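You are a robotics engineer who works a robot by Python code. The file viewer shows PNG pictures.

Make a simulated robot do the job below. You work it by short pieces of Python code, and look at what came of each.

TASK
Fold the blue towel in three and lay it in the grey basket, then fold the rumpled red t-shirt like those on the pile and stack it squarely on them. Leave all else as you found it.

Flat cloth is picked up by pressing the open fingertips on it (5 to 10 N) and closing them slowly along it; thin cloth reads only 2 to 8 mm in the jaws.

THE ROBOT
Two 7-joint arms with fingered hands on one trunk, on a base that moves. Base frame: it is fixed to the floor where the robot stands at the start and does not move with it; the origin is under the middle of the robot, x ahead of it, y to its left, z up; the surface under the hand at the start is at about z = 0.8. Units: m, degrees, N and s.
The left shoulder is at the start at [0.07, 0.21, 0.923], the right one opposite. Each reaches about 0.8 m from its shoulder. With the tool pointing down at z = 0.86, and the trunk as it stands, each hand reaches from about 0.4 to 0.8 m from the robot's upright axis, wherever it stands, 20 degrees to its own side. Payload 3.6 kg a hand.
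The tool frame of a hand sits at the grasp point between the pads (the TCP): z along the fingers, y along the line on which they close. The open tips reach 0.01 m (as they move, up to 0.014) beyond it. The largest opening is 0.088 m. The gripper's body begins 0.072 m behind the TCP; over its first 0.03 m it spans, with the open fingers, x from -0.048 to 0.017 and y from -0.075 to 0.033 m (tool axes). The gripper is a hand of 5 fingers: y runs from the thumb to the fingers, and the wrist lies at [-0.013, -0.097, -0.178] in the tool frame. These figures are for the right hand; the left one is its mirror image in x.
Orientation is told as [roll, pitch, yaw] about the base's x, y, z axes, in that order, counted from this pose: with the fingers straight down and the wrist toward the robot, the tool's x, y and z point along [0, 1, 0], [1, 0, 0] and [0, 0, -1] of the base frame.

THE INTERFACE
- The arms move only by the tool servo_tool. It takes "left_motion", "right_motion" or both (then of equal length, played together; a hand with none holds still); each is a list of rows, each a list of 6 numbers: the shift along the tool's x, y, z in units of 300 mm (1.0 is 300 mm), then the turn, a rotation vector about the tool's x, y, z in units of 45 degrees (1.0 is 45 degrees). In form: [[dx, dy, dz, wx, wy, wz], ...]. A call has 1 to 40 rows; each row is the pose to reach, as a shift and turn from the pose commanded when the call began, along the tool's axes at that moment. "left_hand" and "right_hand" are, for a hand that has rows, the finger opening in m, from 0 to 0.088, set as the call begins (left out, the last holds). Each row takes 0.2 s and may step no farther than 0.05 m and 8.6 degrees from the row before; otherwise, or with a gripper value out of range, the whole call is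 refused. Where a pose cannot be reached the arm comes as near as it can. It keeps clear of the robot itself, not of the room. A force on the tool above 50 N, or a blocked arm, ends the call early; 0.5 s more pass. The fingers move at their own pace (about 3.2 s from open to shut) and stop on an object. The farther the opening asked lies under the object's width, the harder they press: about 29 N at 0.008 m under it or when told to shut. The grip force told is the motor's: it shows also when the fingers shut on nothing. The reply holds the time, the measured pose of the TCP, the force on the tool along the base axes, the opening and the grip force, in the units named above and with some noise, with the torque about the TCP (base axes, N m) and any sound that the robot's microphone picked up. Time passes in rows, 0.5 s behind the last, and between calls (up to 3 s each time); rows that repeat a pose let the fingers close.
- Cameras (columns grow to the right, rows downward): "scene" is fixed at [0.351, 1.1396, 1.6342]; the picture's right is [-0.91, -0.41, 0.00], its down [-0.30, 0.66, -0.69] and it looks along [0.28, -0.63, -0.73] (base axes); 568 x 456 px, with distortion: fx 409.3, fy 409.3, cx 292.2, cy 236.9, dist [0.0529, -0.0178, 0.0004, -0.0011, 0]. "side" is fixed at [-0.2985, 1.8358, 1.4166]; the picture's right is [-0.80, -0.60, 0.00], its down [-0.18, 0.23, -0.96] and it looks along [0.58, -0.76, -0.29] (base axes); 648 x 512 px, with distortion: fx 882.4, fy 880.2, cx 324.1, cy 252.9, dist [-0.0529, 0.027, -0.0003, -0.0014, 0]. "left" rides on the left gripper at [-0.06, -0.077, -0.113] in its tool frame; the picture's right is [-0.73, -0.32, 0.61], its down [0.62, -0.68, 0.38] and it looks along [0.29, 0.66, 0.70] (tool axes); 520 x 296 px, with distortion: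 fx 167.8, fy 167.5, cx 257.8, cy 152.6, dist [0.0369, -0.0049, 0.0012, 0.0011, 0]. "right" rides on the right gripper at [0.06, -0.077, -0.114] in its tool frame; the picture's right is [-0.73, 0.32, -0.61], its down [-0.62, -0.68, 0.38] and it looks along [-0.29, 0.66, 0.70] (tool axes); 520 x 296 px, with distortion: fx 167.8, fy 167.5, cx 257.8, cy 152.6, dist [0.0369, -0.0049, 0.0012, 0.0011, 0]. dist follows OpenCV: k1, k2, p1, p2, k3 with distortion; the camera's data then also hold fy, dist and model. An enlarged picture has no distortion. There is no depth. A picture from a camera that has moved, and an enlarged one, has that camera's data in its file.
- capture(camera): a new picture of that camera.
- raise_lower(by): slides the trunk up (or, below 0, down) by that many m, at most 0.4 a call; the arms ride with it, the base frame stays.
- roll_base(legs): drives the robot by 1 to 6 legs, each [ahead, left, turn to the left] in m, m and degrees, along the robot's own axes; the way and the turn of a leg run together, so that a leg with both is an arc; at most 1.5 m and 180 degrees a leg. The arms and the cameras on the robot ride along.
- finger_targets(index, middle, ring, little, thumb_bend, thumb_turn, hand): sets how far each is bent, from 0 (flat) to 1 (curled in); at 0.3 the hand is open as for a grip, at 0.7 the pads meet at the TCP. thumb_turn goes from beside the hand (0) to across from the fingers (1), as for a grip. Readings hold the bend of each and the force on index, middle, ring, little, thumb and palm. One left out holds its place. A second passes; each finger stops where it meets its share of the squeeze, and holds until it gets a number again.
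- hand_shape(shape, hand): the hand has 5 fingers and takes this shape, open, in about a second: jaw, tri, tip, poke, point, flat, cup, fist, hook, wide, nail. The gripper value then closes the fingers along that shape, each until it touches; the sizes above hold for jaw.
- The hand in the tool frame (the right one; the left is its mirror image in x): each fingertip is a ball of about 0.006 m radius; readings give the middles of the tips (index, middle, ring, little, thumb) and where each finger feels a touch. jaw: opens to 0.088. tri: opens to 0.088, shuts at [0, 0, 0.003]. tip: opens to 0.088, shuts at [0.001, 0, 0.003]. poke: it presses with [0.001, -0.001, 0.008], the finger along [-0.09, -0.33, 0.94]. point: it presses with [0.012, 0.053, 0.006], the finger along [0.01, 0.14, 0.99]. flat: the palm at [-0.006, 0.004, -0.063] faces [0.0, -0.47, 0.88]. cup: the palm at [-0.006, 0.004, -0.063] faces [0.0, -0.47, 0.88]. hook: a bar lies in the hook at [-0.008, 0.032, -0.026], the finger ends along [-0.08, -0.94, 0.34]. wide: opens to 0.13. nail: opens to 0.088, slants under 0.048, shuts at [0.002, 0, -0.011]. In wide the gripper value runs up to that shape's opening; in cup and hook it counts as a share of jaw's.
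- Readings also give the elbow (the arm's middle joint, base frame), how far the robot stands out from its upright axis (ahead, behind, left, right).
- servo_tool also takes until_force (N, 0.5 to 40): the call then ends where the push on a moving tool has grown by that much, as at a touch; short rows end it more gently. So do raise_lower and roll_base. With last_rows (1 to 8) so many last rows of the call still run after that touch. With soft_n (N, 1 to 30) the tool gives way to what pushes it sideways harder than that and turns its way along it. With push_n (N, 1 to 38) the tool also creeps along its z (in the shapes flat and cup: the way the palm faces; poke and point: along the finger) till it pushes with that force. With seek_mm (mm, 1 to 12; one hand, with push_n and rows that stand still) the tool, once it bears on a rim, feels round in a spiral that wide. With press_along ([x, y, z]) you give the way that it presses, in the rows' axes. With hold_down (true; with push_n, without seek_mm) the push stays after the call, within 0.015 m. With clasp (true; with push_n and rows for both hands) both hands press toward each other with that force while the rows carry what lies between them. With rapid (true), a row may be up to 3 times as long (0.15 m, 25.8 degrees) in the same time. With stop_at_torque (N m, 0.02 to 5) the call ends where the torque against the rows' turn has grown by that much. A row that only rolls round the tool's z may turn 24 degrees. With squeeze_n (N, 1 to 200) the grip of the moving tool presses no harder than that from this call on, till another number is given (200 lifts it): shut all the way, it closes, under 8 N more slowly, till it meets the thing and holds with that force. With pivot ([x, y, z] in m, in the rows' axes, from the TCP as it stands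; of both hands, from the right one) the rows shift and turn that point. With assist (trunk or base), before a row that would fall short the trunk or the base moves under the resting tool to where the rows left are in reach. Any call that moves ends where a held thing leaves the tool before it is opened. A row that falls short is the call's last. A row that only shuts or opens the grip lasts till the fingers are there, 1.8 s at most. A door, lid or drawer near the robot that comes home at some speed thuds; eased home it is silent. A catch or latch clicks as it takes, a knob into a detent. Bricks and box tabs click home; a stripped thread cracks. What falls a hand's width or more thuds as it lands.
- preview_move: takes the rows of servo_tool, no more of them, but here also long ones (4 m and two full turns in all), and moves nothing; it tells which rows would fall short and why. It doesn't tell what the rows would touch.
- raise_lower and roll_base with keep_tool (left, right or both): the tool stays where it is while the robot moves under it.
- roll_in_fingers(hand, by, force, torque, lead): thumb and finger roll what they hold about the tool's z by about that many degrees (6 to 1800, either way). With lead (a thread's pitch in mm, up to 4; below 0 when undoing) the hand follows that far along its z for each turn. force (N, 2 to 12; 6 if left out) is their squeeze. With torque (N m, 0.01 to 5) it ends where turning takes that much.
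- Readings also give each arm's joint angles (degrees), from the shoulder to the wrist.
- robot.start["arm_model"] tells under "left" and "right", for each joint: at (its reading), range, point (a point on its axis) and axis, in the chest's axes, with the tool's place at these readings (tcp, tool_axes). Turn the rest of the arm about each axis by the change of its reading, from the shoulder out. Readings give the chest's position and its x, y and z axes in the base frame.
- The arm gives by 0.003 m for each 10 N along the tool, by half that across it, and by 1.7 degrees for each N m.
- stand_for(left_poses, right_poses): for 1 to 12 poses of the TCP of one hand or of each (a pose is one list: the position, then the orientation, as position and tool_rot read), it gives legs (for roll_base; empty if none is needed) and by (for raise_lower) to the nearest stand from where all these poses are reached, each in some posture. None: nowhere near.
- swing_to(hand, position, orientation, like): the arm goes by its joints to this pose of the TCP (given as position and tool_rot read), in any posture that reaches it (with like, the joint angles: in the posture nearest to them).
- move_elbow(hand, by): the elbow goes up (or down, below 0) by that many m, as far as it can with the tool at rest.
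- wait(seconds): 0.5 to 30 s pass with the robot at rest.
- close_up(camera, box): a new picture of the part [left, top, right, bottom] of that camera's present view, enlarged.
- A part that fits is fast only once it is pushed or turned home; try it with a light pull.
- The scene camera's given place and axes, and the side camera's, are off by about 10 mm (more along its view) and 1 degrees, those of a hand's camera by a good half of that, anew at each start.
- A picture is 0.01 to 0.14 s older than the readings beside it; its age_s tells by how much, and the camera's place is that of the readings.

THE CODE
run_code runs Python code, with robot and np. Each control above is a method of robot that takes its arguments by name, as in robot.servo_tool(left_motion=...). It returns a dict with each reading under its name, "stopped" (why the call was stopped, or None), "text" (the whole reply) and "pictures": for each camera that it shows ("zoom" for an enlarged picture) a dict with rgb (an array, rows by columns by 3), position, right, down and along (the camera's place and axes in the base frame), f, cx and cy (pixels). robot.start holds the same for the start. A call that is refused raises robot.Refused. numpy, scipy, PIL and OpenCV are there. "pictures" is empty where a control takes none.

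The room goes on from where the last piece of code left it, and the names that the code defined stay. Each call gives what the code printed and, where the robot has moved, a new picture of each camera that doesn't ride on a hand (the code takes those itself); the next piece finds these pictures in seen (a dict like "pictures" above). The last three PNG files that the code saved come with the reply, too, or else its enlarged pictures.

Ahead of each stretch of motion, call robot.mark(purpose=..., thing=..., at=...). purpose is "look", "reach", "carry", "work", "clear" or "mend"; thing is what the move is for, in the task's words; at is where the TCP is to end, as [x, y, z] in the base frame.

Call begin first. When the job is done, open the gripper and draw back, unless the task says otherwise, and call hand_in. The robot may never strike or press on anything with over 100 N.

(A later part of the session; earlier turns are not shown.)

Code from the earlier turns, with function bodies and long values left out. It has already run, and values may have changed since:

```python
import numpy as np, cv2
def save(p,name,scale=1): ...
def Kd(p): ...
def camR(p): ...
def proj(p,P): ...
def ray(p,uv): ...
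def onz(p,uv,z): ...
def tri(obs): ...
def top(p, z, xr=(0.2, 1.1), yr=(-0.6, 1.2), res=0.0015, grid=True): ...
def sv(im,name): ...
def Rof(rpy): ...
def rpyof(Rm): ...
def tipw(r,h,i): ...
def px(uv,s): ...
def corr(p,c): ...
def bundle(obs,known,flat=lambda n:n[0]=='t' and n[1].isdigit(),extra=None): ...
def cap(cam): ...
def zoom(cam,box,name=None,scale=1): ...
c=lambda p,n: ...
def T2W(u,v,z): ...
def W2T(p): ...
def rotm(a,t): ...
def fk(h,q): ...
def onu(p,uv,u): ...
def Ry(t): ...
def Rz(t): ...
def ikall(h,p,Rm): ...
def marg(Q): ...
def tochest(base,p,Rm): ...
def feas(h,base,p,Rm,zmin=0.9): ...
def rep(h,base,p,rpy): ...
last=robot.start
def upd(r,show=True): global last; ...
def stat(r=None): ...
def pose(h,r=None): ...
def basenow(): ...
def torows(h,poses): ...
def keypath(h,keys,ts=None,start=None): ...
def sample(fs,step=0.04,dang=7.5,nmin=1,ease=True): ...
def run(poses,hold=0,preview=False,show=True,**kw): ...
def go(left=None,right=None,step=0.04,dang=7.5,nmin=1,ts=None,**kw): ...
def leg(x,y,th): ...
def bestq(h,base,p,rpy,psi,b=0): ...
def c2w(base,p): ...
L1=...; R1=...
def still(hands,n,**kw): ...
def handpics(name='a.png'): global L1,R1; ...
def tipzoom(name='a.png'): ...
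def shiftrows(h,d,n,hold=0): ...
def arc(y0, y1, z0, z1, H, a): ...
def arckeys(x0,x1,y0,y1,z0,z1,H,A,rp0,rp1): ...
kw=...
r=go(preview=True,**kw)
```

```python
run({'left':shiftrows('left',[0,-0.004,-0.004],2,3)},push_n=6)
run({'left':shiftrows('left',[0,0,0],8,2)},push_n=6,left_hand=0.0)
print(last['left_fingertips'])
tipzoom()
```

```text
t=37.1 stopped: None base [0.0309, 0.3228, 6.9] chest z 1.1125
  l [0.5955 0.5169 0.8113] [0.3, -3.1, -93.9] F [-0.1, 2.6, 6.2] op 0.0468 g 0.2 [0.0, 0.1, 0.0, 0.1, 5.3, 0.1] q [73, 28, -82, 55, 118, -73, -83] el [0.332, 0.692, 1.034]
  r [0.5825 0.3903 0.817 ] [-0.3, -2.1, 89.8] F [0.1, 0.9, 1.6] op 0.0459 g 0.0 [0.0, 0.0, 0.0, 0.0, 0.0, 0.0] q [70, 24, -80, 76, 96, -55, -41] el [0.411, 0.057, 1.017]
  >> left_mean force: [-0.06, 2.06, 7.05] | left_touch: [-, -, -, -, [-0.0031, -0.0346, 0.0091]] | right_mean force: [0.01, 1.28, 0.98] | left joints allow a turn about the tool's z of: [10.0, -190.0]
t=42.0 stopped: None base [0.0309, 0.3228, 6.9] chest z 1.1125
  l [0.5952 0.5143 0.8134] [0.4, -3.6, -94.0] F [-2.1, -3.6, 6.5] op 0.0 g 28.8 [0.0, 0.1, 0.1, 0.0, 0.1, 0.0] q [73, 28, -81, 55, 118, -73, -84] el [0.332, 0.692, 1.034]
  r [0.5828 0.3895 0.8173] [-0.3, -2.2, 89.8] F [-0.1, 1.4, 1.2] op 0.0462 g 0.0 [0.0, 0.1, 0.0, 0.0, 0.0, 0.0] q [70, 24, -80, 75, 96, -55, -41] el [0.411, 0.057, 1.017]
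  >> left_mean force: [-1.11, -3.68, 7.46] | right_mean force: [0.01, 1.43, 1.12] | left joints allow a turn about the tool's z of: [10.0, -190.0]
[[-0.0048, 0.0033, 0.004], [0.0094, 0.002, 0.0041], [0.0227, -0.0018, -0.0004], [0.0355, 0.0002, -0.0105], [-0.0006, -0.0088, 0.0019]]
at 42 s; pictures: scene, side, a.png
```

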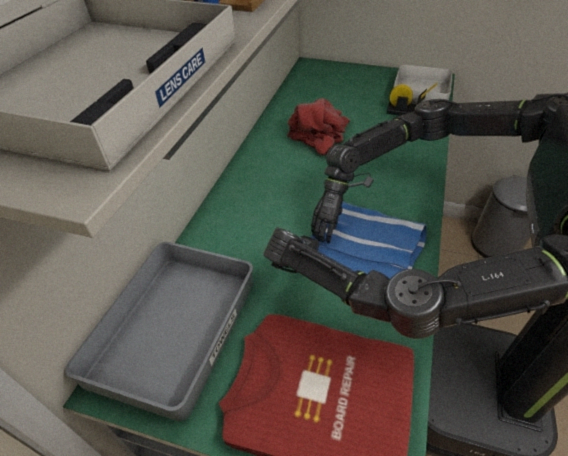

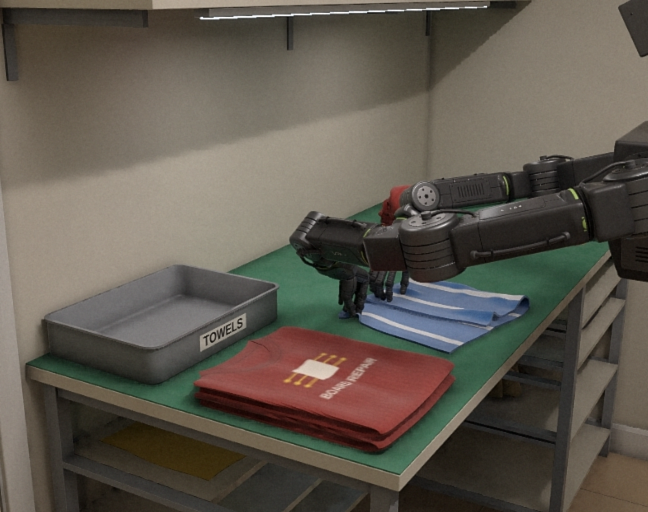

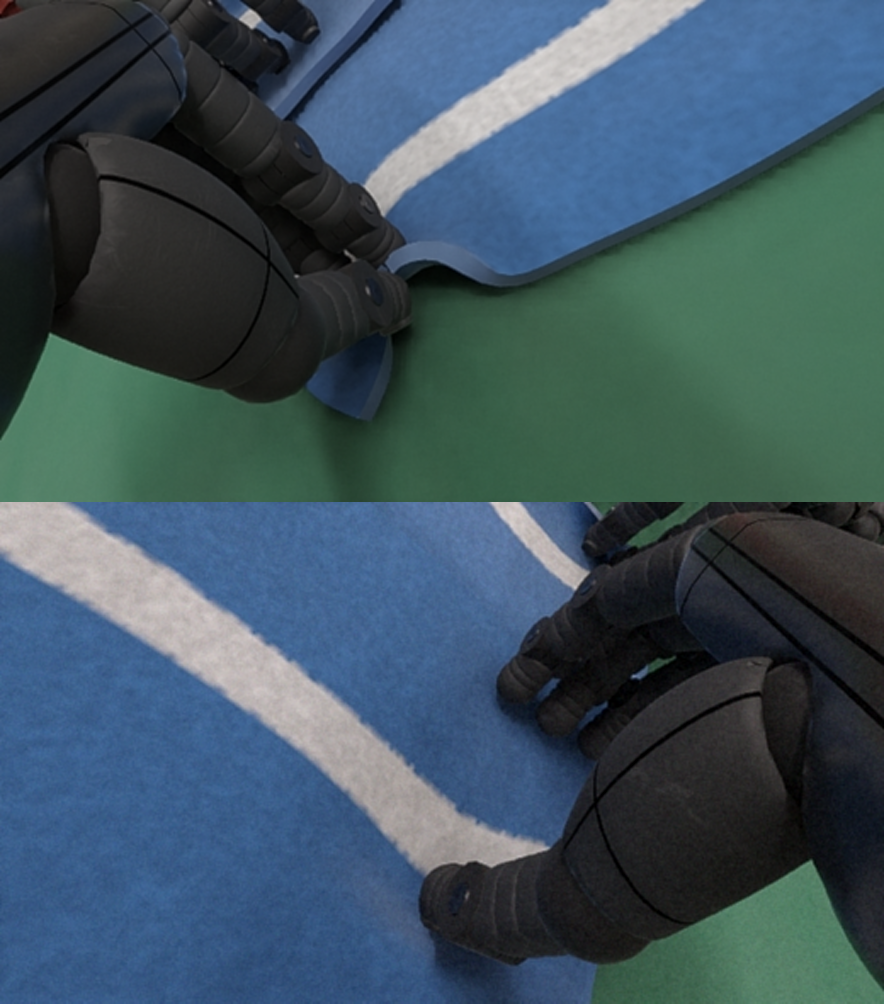

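```python
go(left=[([0.595,0.52,0.819],None),([0.595,0.55,0.82],None)],right=[([0.583,0.385,0.8172],None),([0.583,0.345,0.8172],None)],step=0.008)
handpics()
zoom('side',[320,200,600,380],'b.png',1.6);
sv(top(cap('scene'),0.808,xr=(0.25,0.75),yr=(0,0.7),res=0.0008),'c.png')
```

```text
t=43.9 stopped: None base [0.0309, 0.3228, 6.9] chest z 1.1125
  l [0.595  0.5507 0.8169] [0.1, -3.5, -94.0] F [-0.3, -3.0, 0.0] op 0.0 g 29.0 [0.1, 0.0, 0.0, 0.0, 0.0, 0.0] q [75, 31, -84, 53, 122, -75, -88] el [0.327, 0.704, 1.043]
  r [0.5839 0.3449 0.8171] [-0.2, -2.2, 89.8] F [0.7, 1.9, 1.7] op 0.045 g 0.0 [0.1, 0.1, 0.1, 0.0, 0.1, 0.0] q [68, 31, -78, 80, 98, -56, -44] el [0.4, 0.022, 1.016]
  >> left joints allow a turn about the tool's z of: [10.0, -60.0] | right joints allow a turn about the tool's z of: [170.0, -40.0]
at 44 s; pictures: scene, side, a.png, b.png, c.png
```

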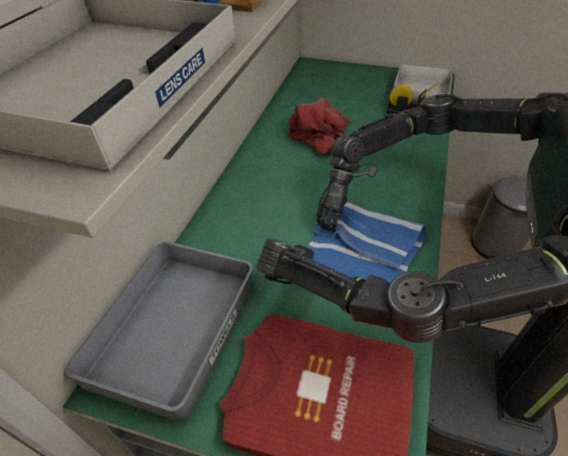

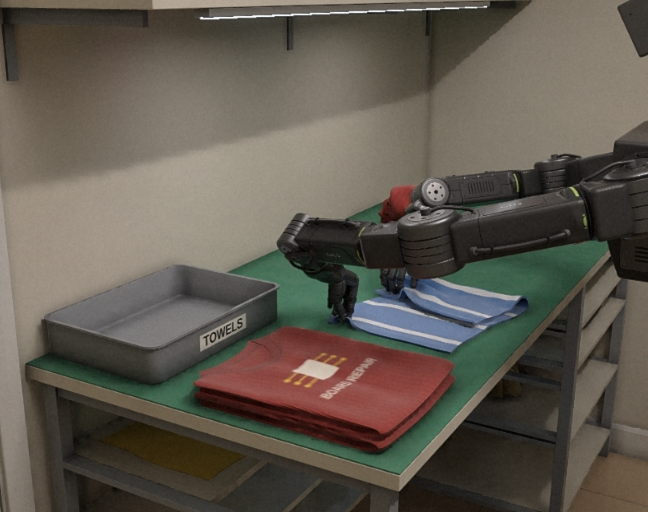

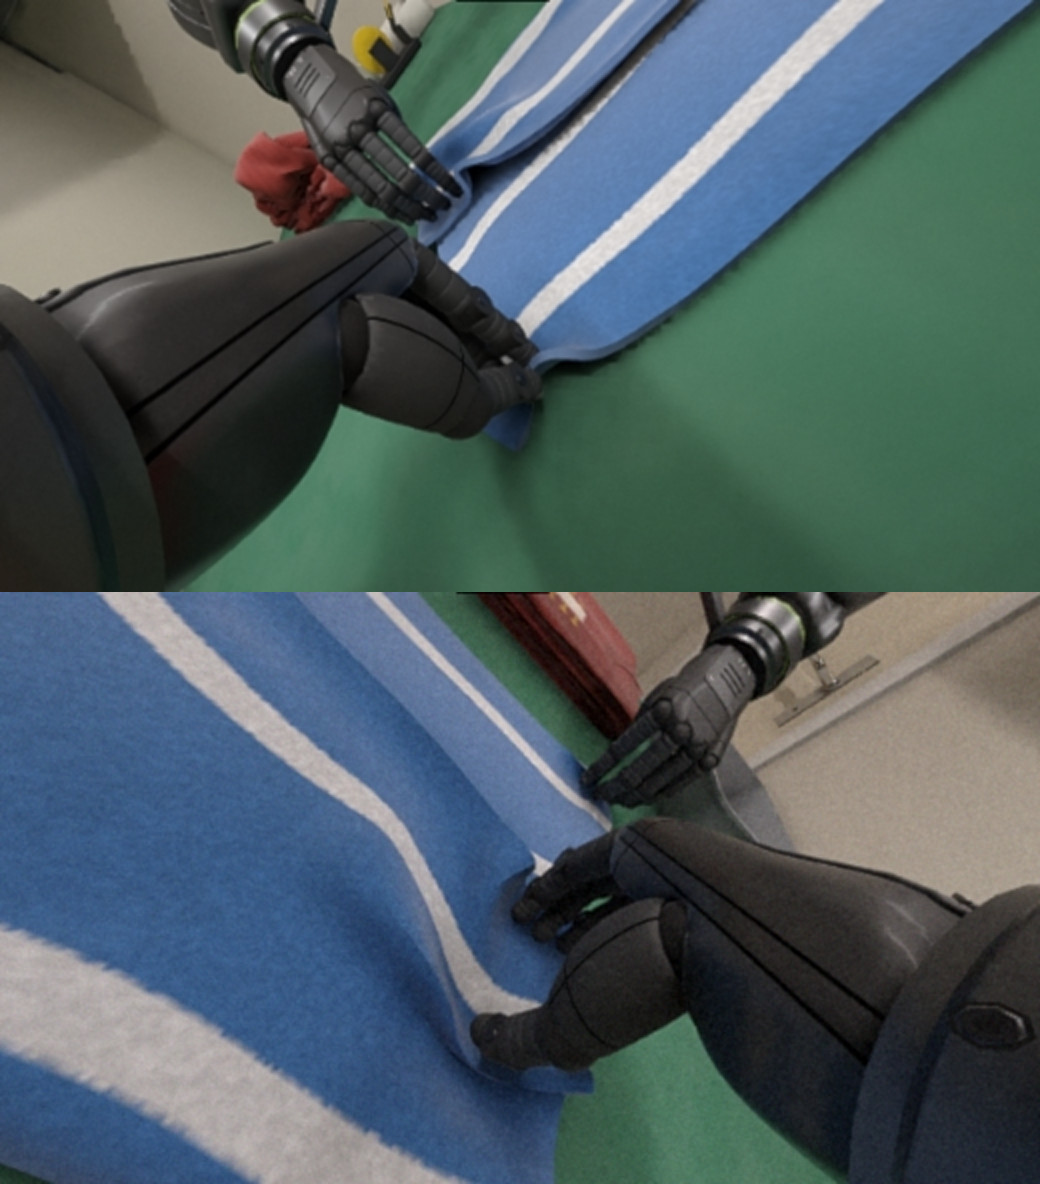

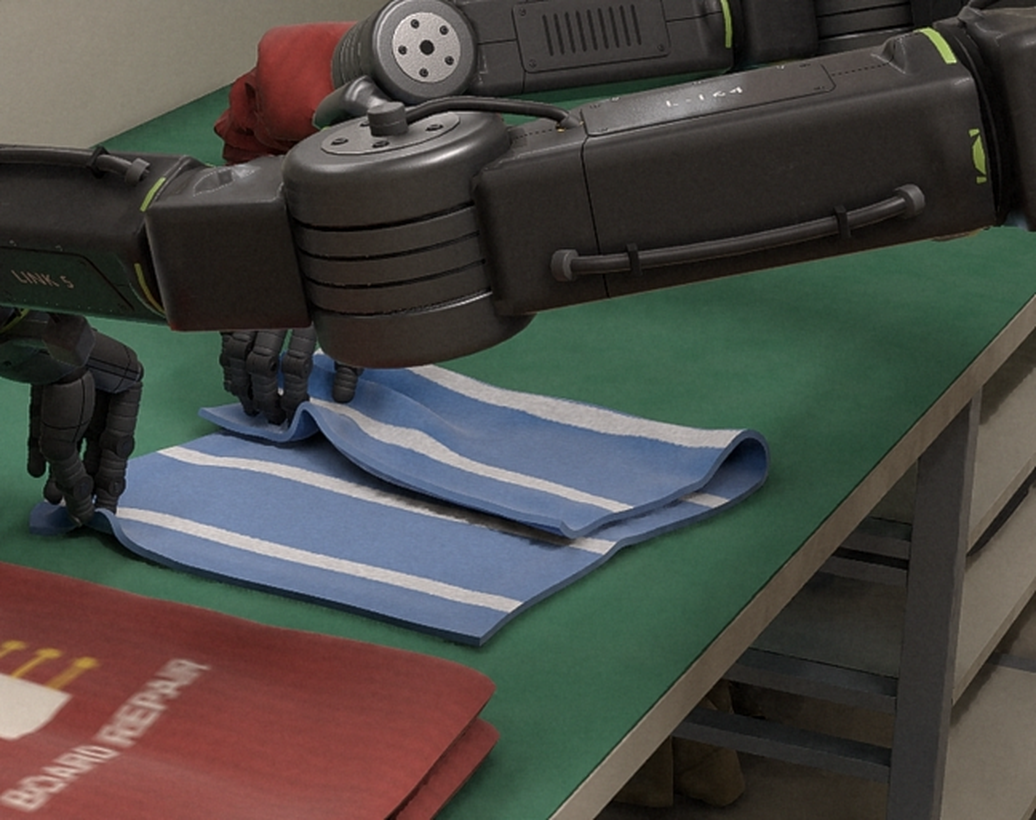

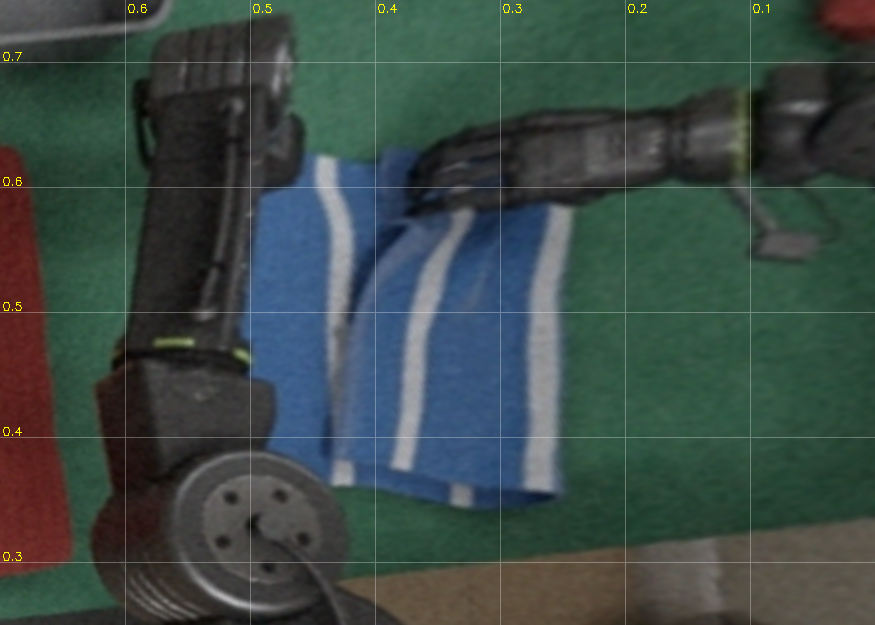

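```python
robot.mark(purpose='mend',thing='blue towel',at=[0.40,0.425,0.815])
go(right=[([0.583,0.345,0.84],None),([0.50,0.38,0.865],None),([0.405,0.427,0.84],[0,4,92])],step=0.035,right_hand=0.028)
handpics()
zoom('side',[320,200,600,380],'b.png',1.6);
sv(np.hstack([top(x,0.808,xr=(0.3,0.7),yr=(0.2,0.62),res=0.0007) for x in(L1,R1,cap('scene'))]),'c.png')
```

```text
t=46.2 stopped: None base [0.0309, 0.3228, 6.9] chest z 1.1124
  l [0.5951 0.5522 0.8167] [0.2, -3.4, -93.9] F [-0.6, -0.6, 0.1] op 0.0 g 28.9 [0.0, 0.0, 0.1, 0.0, 0.0, 0.0] q [75, 31, -84, 53, 122, -75, -88] el [0.327, 0.704, 1.043]
  r [0.4045 0.4267 0.8397] [0.1, 4.0, 92.1] F [-0.2, 0.0, -0.1] op 0.0261 g 0.0 [0.1, 0.1, 0.1, 0.0, 0.0, 0.1] q [72, 26, -88, 114, 72, -58, 3] el [0.412, 0.0501, 1.026]
  >> right joints allow a turn about the tool's z of: [130.0, -110.0]
at 46 s; pictures: scene, side, a.png, b.png, c.png
```

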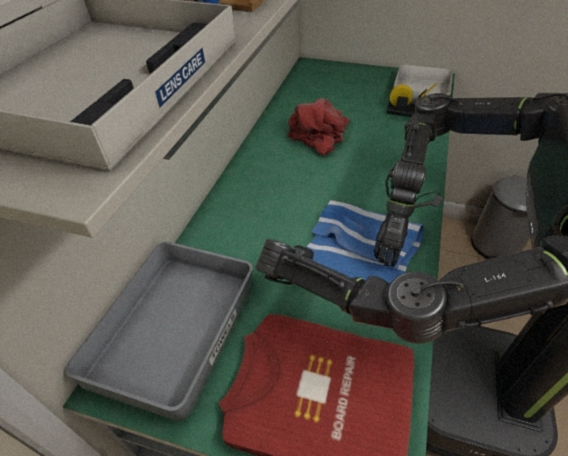

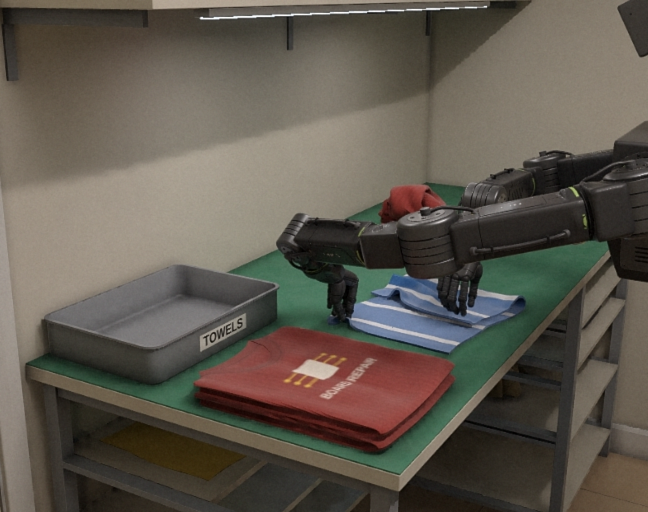

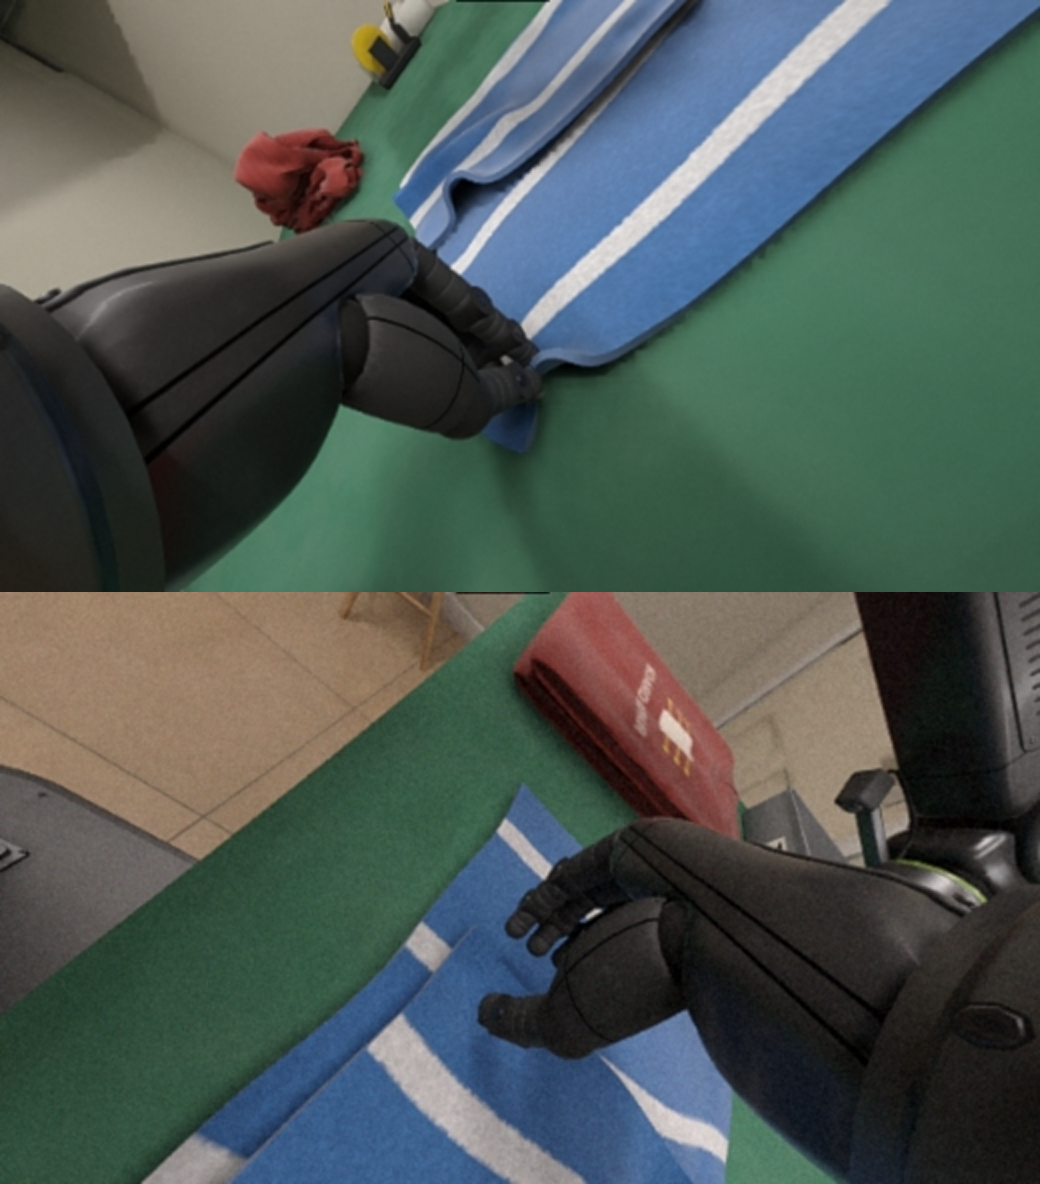

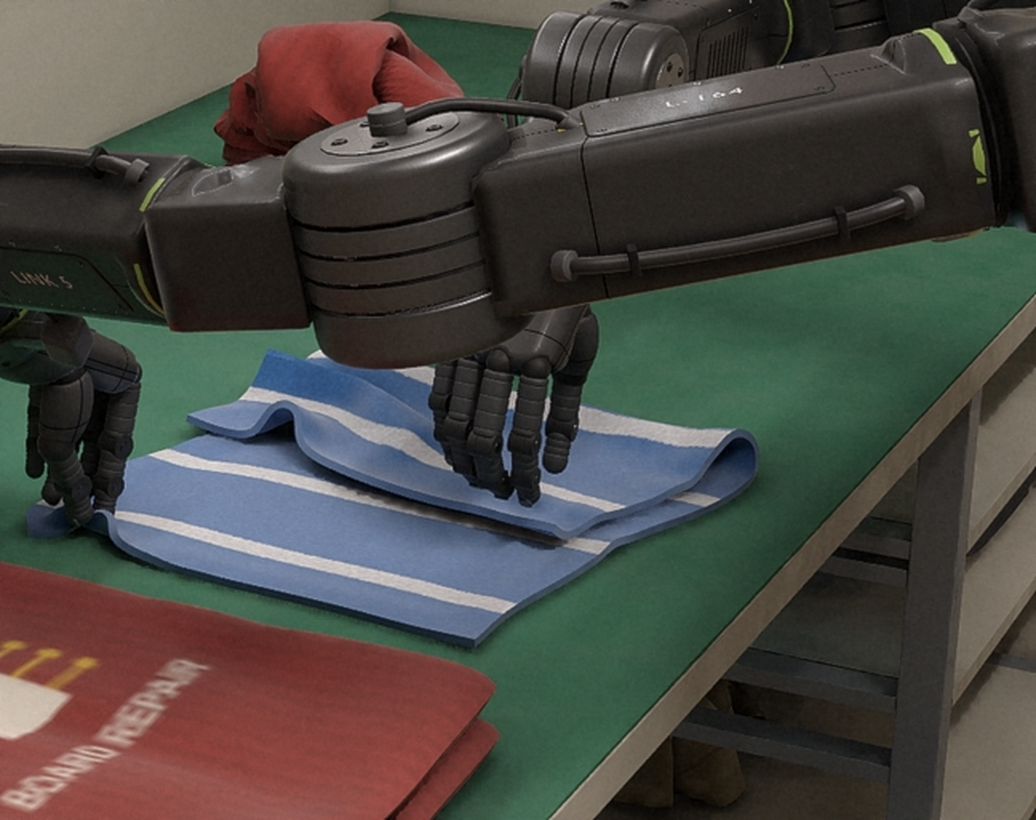

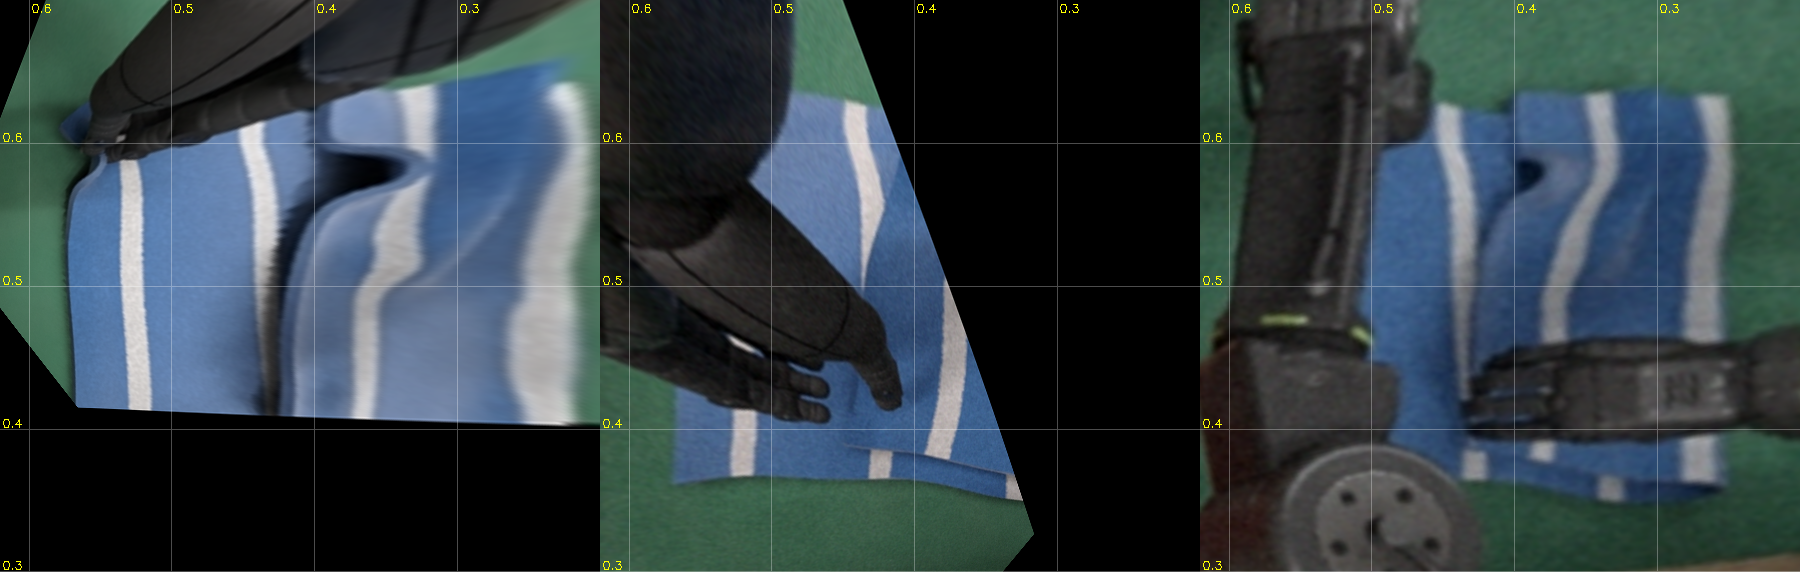

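```python
go(right=[([0.415,0.435,0.828],[0,2.5,58]),([0.417,0.436,0.8145],[0,2.5,56])],step=0.02,right_hand=0.04,hold=1)
d=np.array([np.cos(np.radians(56)),np.sin(np.radians(56)),0])
run({'right':shiftrows('right',-0.021*d,8,2)},right_hand=0.083,push_n=3)
handpics()
zoom('side',[320,200,600,380],'b.png',1.6);
sv(np.hstack([top(x,0.808,xr=(0.3,0.7),yr=(0.2,0.62),res=0.0007) for x in(R1,cap('scene'))]),'c.png')
```

```text
t=48.1 stopped: None base [0.0309, 0.3228, 6.9] chest z 1.1122
  l [0.595  0.5522 0.8168] [0.2, -3.4, -93.9] F [-0.6, -0.3, -0.2] op 0.0 g 29.0 [0.0, 0.0, 0.0, 0.1, 0.0, 0.0] q [75, 31, -84, 53, 122, -75, -88] el [0.327, 0.704, 1.043]
  r [0.4167 0.4364 0.8149] [0.0, 2.7, 56.1] F [-0.1, -0.7, 1.9] op 0.0384 g 0.0 [0.1, 0.1, 0.0, 0.1, 0.1, 0.1] q [66, 22, -88, 118, 42, -70, 48] el [0.402, 0.064, 0.991]
  >> right joints allow a turn about the tool's z of: [100.0, -140.0]
t=50.4 stopped: None base [0.0309, 0.3228, 6.9] chest z 1.1121
  l [0.595  0.5524 0.8166] [0.2, -3.4, -93.9] F [-0.9, -0.1, 0.2] op 0.0 g 29.4 [0.1, 0.0, 0.0, 0.0, 0.0, 0.0] q [75, 31, -84, 53, 122, -76, -88] el [0.327, 0.704, 1.043]
  r [0.4057 0.4193 0.8147] [0.0, 2.6, 56.2] F [1.5, 1.5, 2.4] op 0.0783 g 1.0 [0.0, 0.1, 0.1, 0.0, 0.1, 0.0] q [65, 26, -88, 122, 40, -70, 49] el [0.397, 0.047, 0.989]
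  >> left_mean force: [-0.82, -0.41, 0.17] | right_mean force: [1.79, 2.55, 3.69] | right joints allow a turn about the tool's z of: [110.0, -150.0]
at 51 s; pictures: scene, side, a.png, b.png, c.png
```

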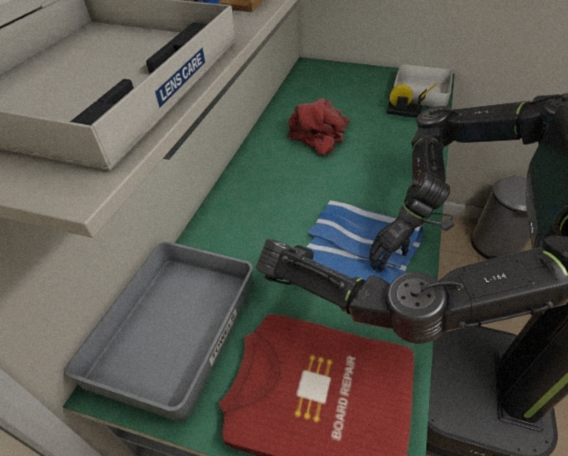

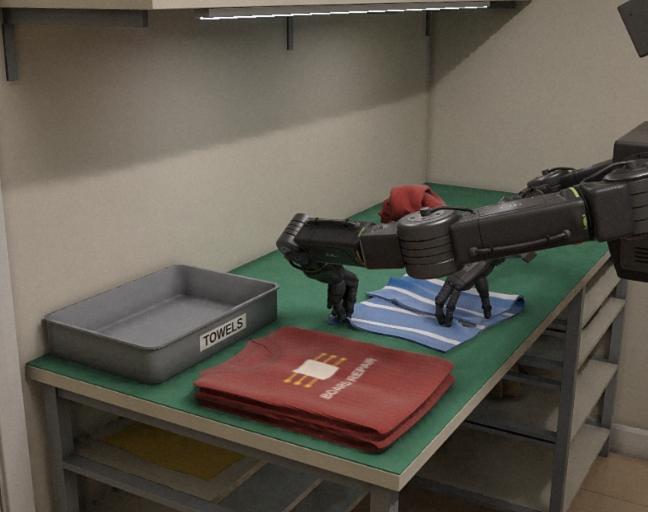

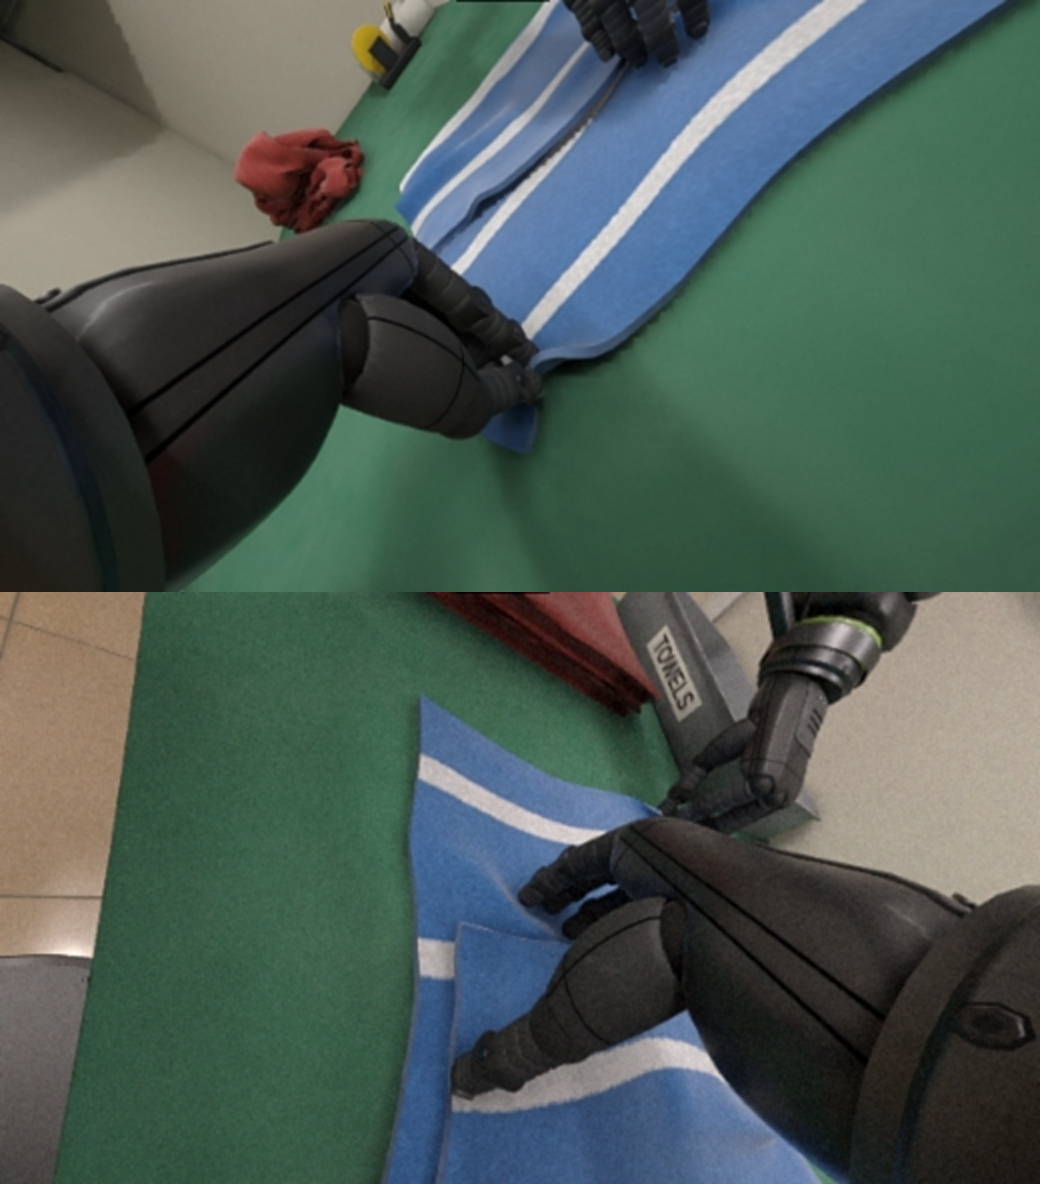

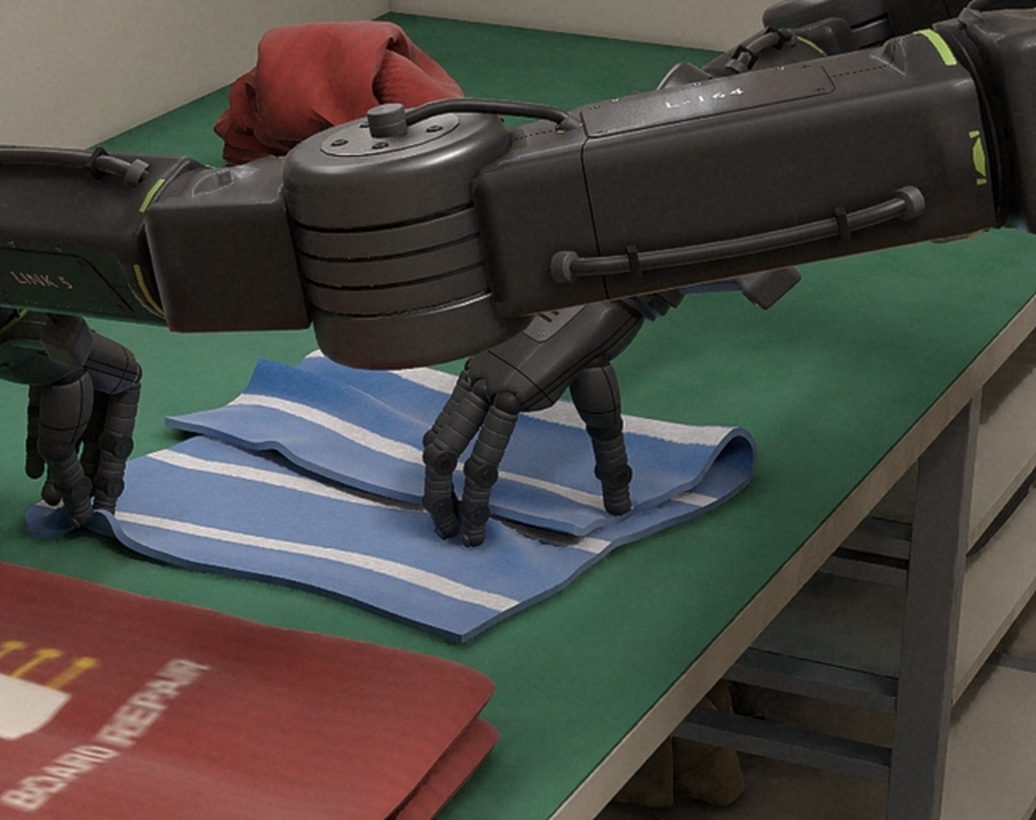

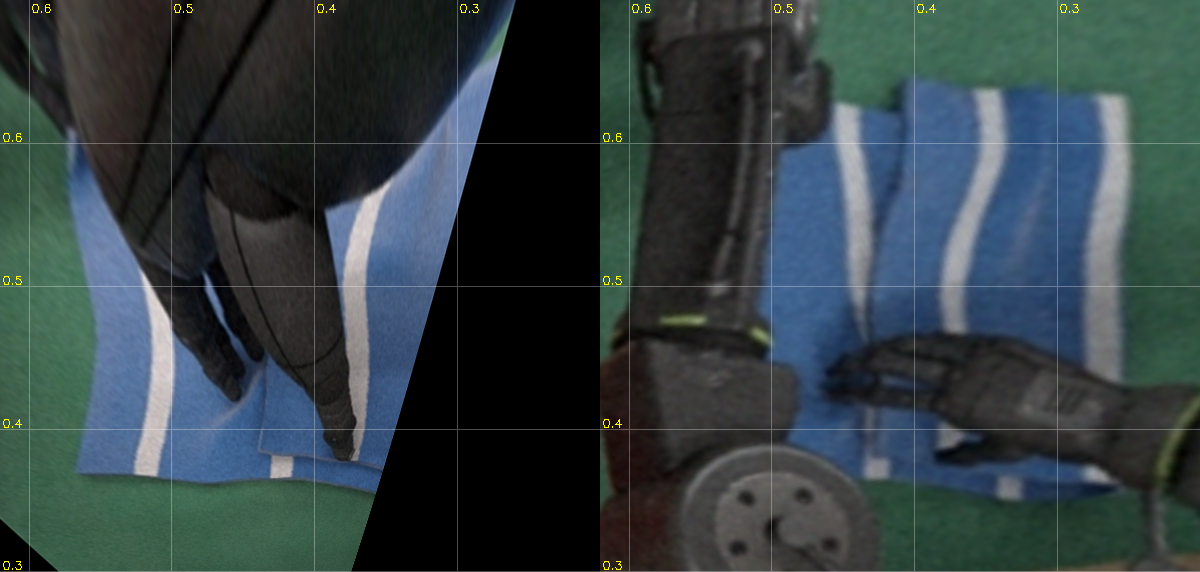

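```python
robot.mark(purpose='mend',thing='blue towel',at=[0.42,0.29,0.817])
go(right=[([0.407,0.415,0.838],None),([0.432,0.35,0.845],[0,-1,56]),([0.44,0.33,0.832],[0,-2,56]),([0.44,0.33,0.8168],[0,-2,56])],step=0.022,right_hand=0.04,hold=1)
run({'right':shiftrows('right',[-0.024,-0.036,0],7,1)})
handpics()
zoom('side',[320,200,600,380],'b.png',1.6);
sv(np.hstack([top(x,0.808,xr=(0.3,0.7),yr=(0.2,0.62),res=0.0007) for x in(R1,cap('scene'))]),'c.png')
```

```text
t=51.8 stopped: stopped in row 4 (right hand): the held thing left the tool; the commanded pose is now the measured one base [0.0309, 0.3228, 6.9] chest z 1.112
  l [0.595  0.5519 0.8169] [0.2, -3.4, -93.9] F [-0.7, -0.4, -0.2] op 0.0 g 29.4 [0.0, 0.0, 0.0, 0.0, 0.0, 0.0] q [75, 31, -84, 53, 122, -76, -88] el [0.327, 0.704, 1.043]
  r [0.4159 0.3862 0.8425] [-0.2, 1.3, 56.1] F [0.2, 0.6, -0.1] op 0.0405 g 0.1 [0.1, 0.0, 0.1, 0.0, 0.1, 0.0] q [71, 33, -89, 127, 45, -68, 49] el [0.398, 0.011, 1.022]
  >> right joints allow a turn about the tool's z of: [130.0, -170.0] | stopped in row 4 (right hand): the held thing left the tool; the commanded pose is now the measured one
t=53.7 stopped: None base [0.0309, 0.3228, 6.9] chest z 1.112
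  l [0.595  0.552  0.8168] [0.2, -3.4, -93.9] F [-0.7, -0.2, -0.4] op 0.0 g 28.8 [0.1, 0.0, 0.0, 0.0, 0.1, 0.0] q [75, 31, -84, 53, 122, -76, -88] el [0.327, 0.704, 1.043]
  r [0.3918 0.3502 0.8425] [-0.2, 1.4, 56.1] F [0.1, 0.0, -0.2] op 0.0402 g 0.0 [0.1, 0.0, 0.0, 0.0, 0.0, 0.0] q [69, 40, -90, 136, 42, -68, 50] el [0.381, -0.024, 1.022]
  >> right joints allow a turn about the tool's z of: [120.0, -210.0]
at 54 s; pictures: scene, side, a.png, b.png, c.png
```

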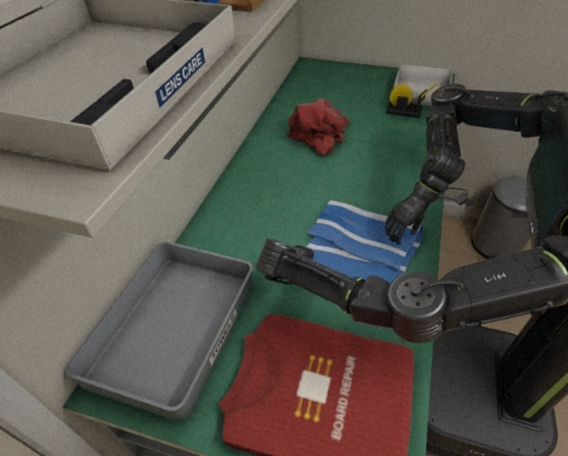

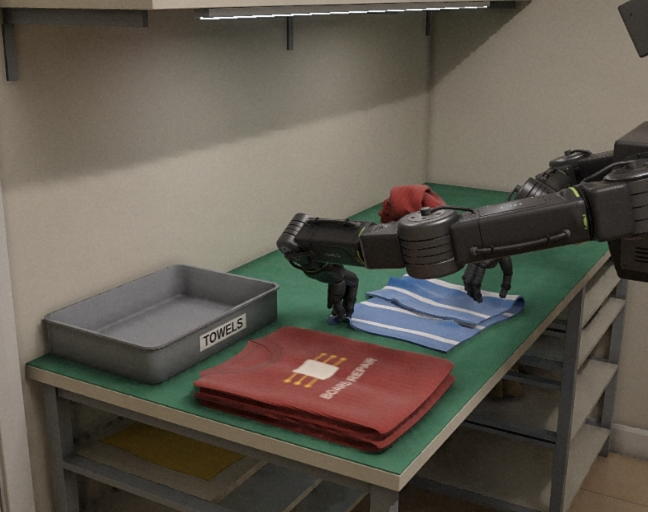

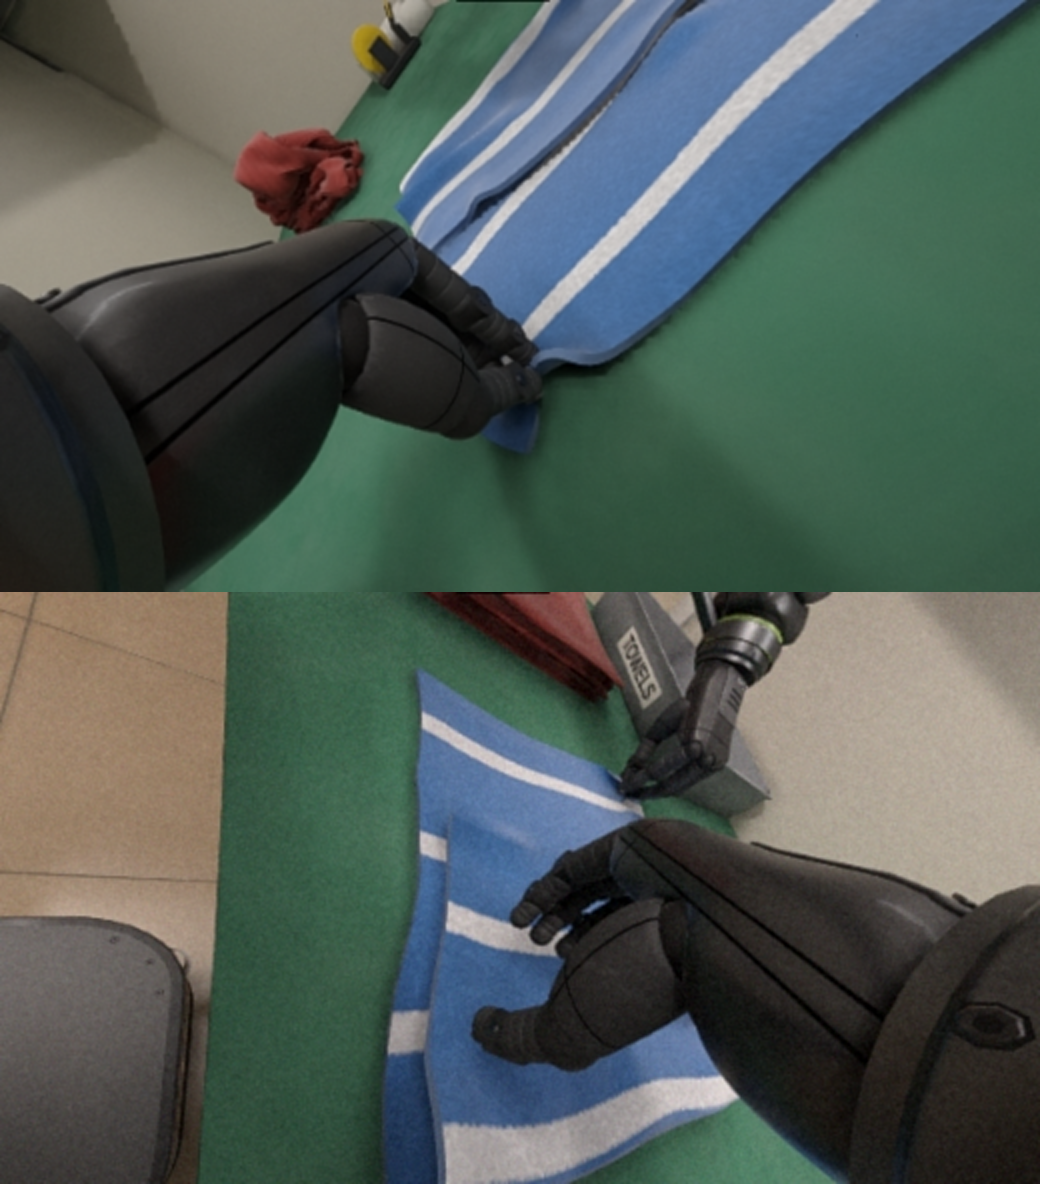

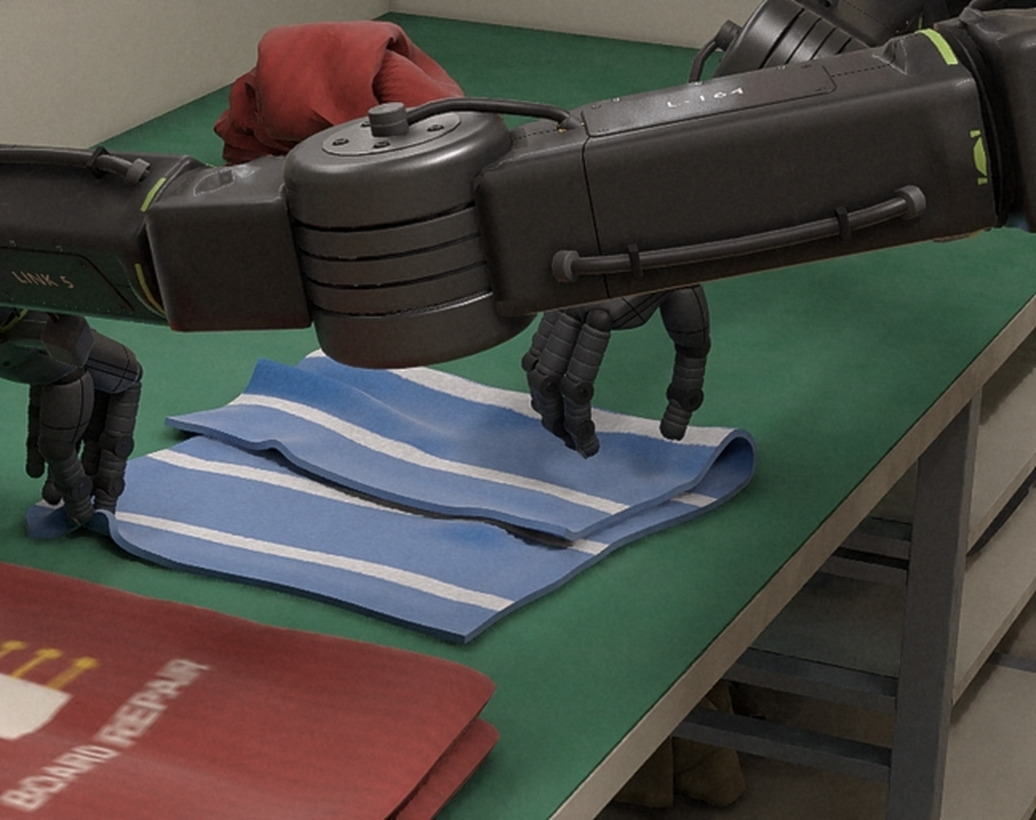

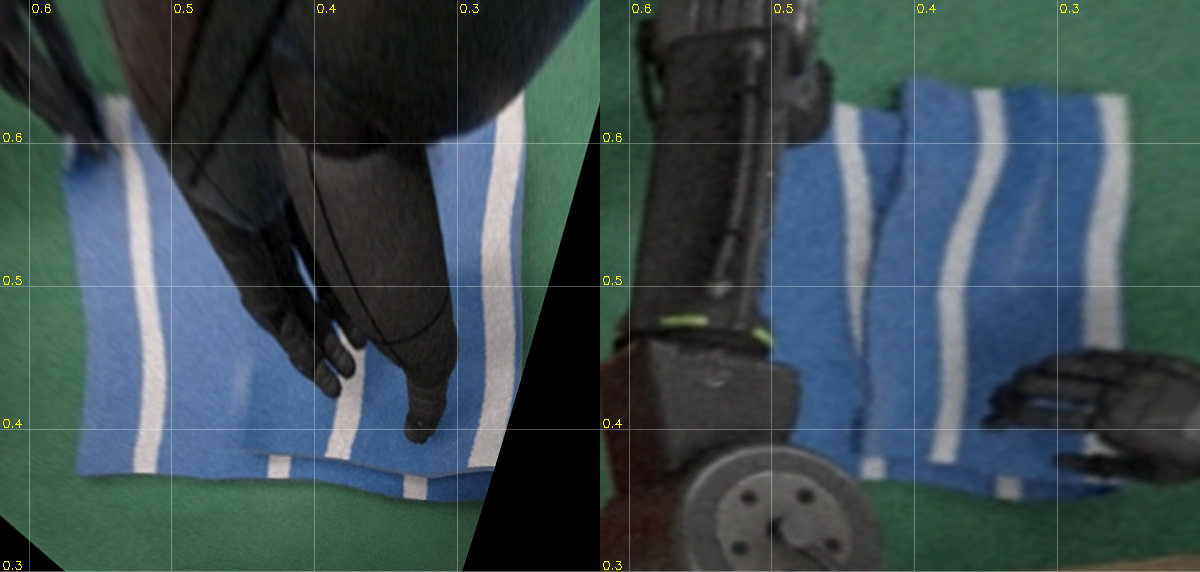

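```python
class Stop(Exception): pass
def run(poses,hold=0,preview=False,show=True,**kw):
    a={h+'_motion':torows(h,ps+[ps[-1]]*hold) for h,ps in poses.items()}
    if preview:
        r=robot.preview_move(**a); print(len(list(a.values())[0]),'rows:',' | '.join(l for l in r['text'].split('\n') if 'fingertips at' not in l)); return r
    r=upd(robot.servo_tool(**a,**kw),show)
    if r['stopped'] and 'until_force' not in kw:
        if not show: stat()
        raise Stop(r['stopped'])
    return r
def sgo(**kw):
    pk={k:v for k,v in kw.items() if k in('left','right','step','dang','nmin','ts')}
    r=go(preview=True,**pk)
    if 'fall short' in r['text']: raise Stop('preview')
    return go(**kw)
sgo(right=[([0.432,0.333,0.838],[0,-1,76]),([0.44,0.33,0.8168],[0,-2,80])],step=0.022,hold=1)
run({'right':shiftrows('right',[-0.024,-0.036,0],7,1)})
handpics()
zoom('side',[320,200,600,380],'b.png',1.6);
sv(np.hstack([top(x,0.808,xr=(0.3,0.7),yr=(0.2,0.62),res=0.0007) for x in(R1,cap('scene'))]),'c.png')
```

```text
5 rows: every row is in reach
t=55.3 stopped: None base [0.0309, 0.3228, 6.9] chest z 1.1119
  l [0.5949 0.5519 0.8169] [0.2, -3.4, -93.9] F [-0.6, -0.2, 0.2] op 0.0 g 28.8 [0.0, 0.0, 0.0, 0.0, 0.1, 0.0] q [75, 31, -84, 53, 122, -76, -88] el [0.327, 0.704, 1.043]
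  r [0.4404 0.3301 0.8171] [-0.3, -2.0, 80.1] F [-0.3, -0.2, 1.1] op 0.0402 g 0.0 [0.1, 0.0, 0.0, 0.0, 0.0, 0.0] q [73, 47, -95, 121, 68, -43, 4] el [0.368, -0.055, 1.044]
  >> right joints allow a turn about the tool's z of: [60.0, -170.0]
t=57.4 stopped: None base [0.0309, 0.3228, 6.9] chest z 1.1118
  l [0.5951 0.5519 0.8167] [0.1, -3.4, -93.9] F [-0.7, -0.3, 0.1] op 0.0 g 28.7 [0.0, 0.1, 0.1, 0.1, 0.0, 0.1] q [75, 31, -84, 53, 122, -76, -88] el [0.327, 0.704, 1.043]
  r [0.4164 0.2946 0.8169] [-0.3, -2.0, 80.1] F [1.0, 1.0, 1.4] op 0.0414 g 0.0 [0.0, 0.0, 0.0, 0.1, 0.1, 0.0] q [72, 55, -95, 128, 67, -42, 3] el [0.34, -0.089, 1.048]
  >> right joints allow a turn about the tool's z of: [60.0, -190.0]
at 57 s; pictures: scene, side, a.png, b.png, c.png
```

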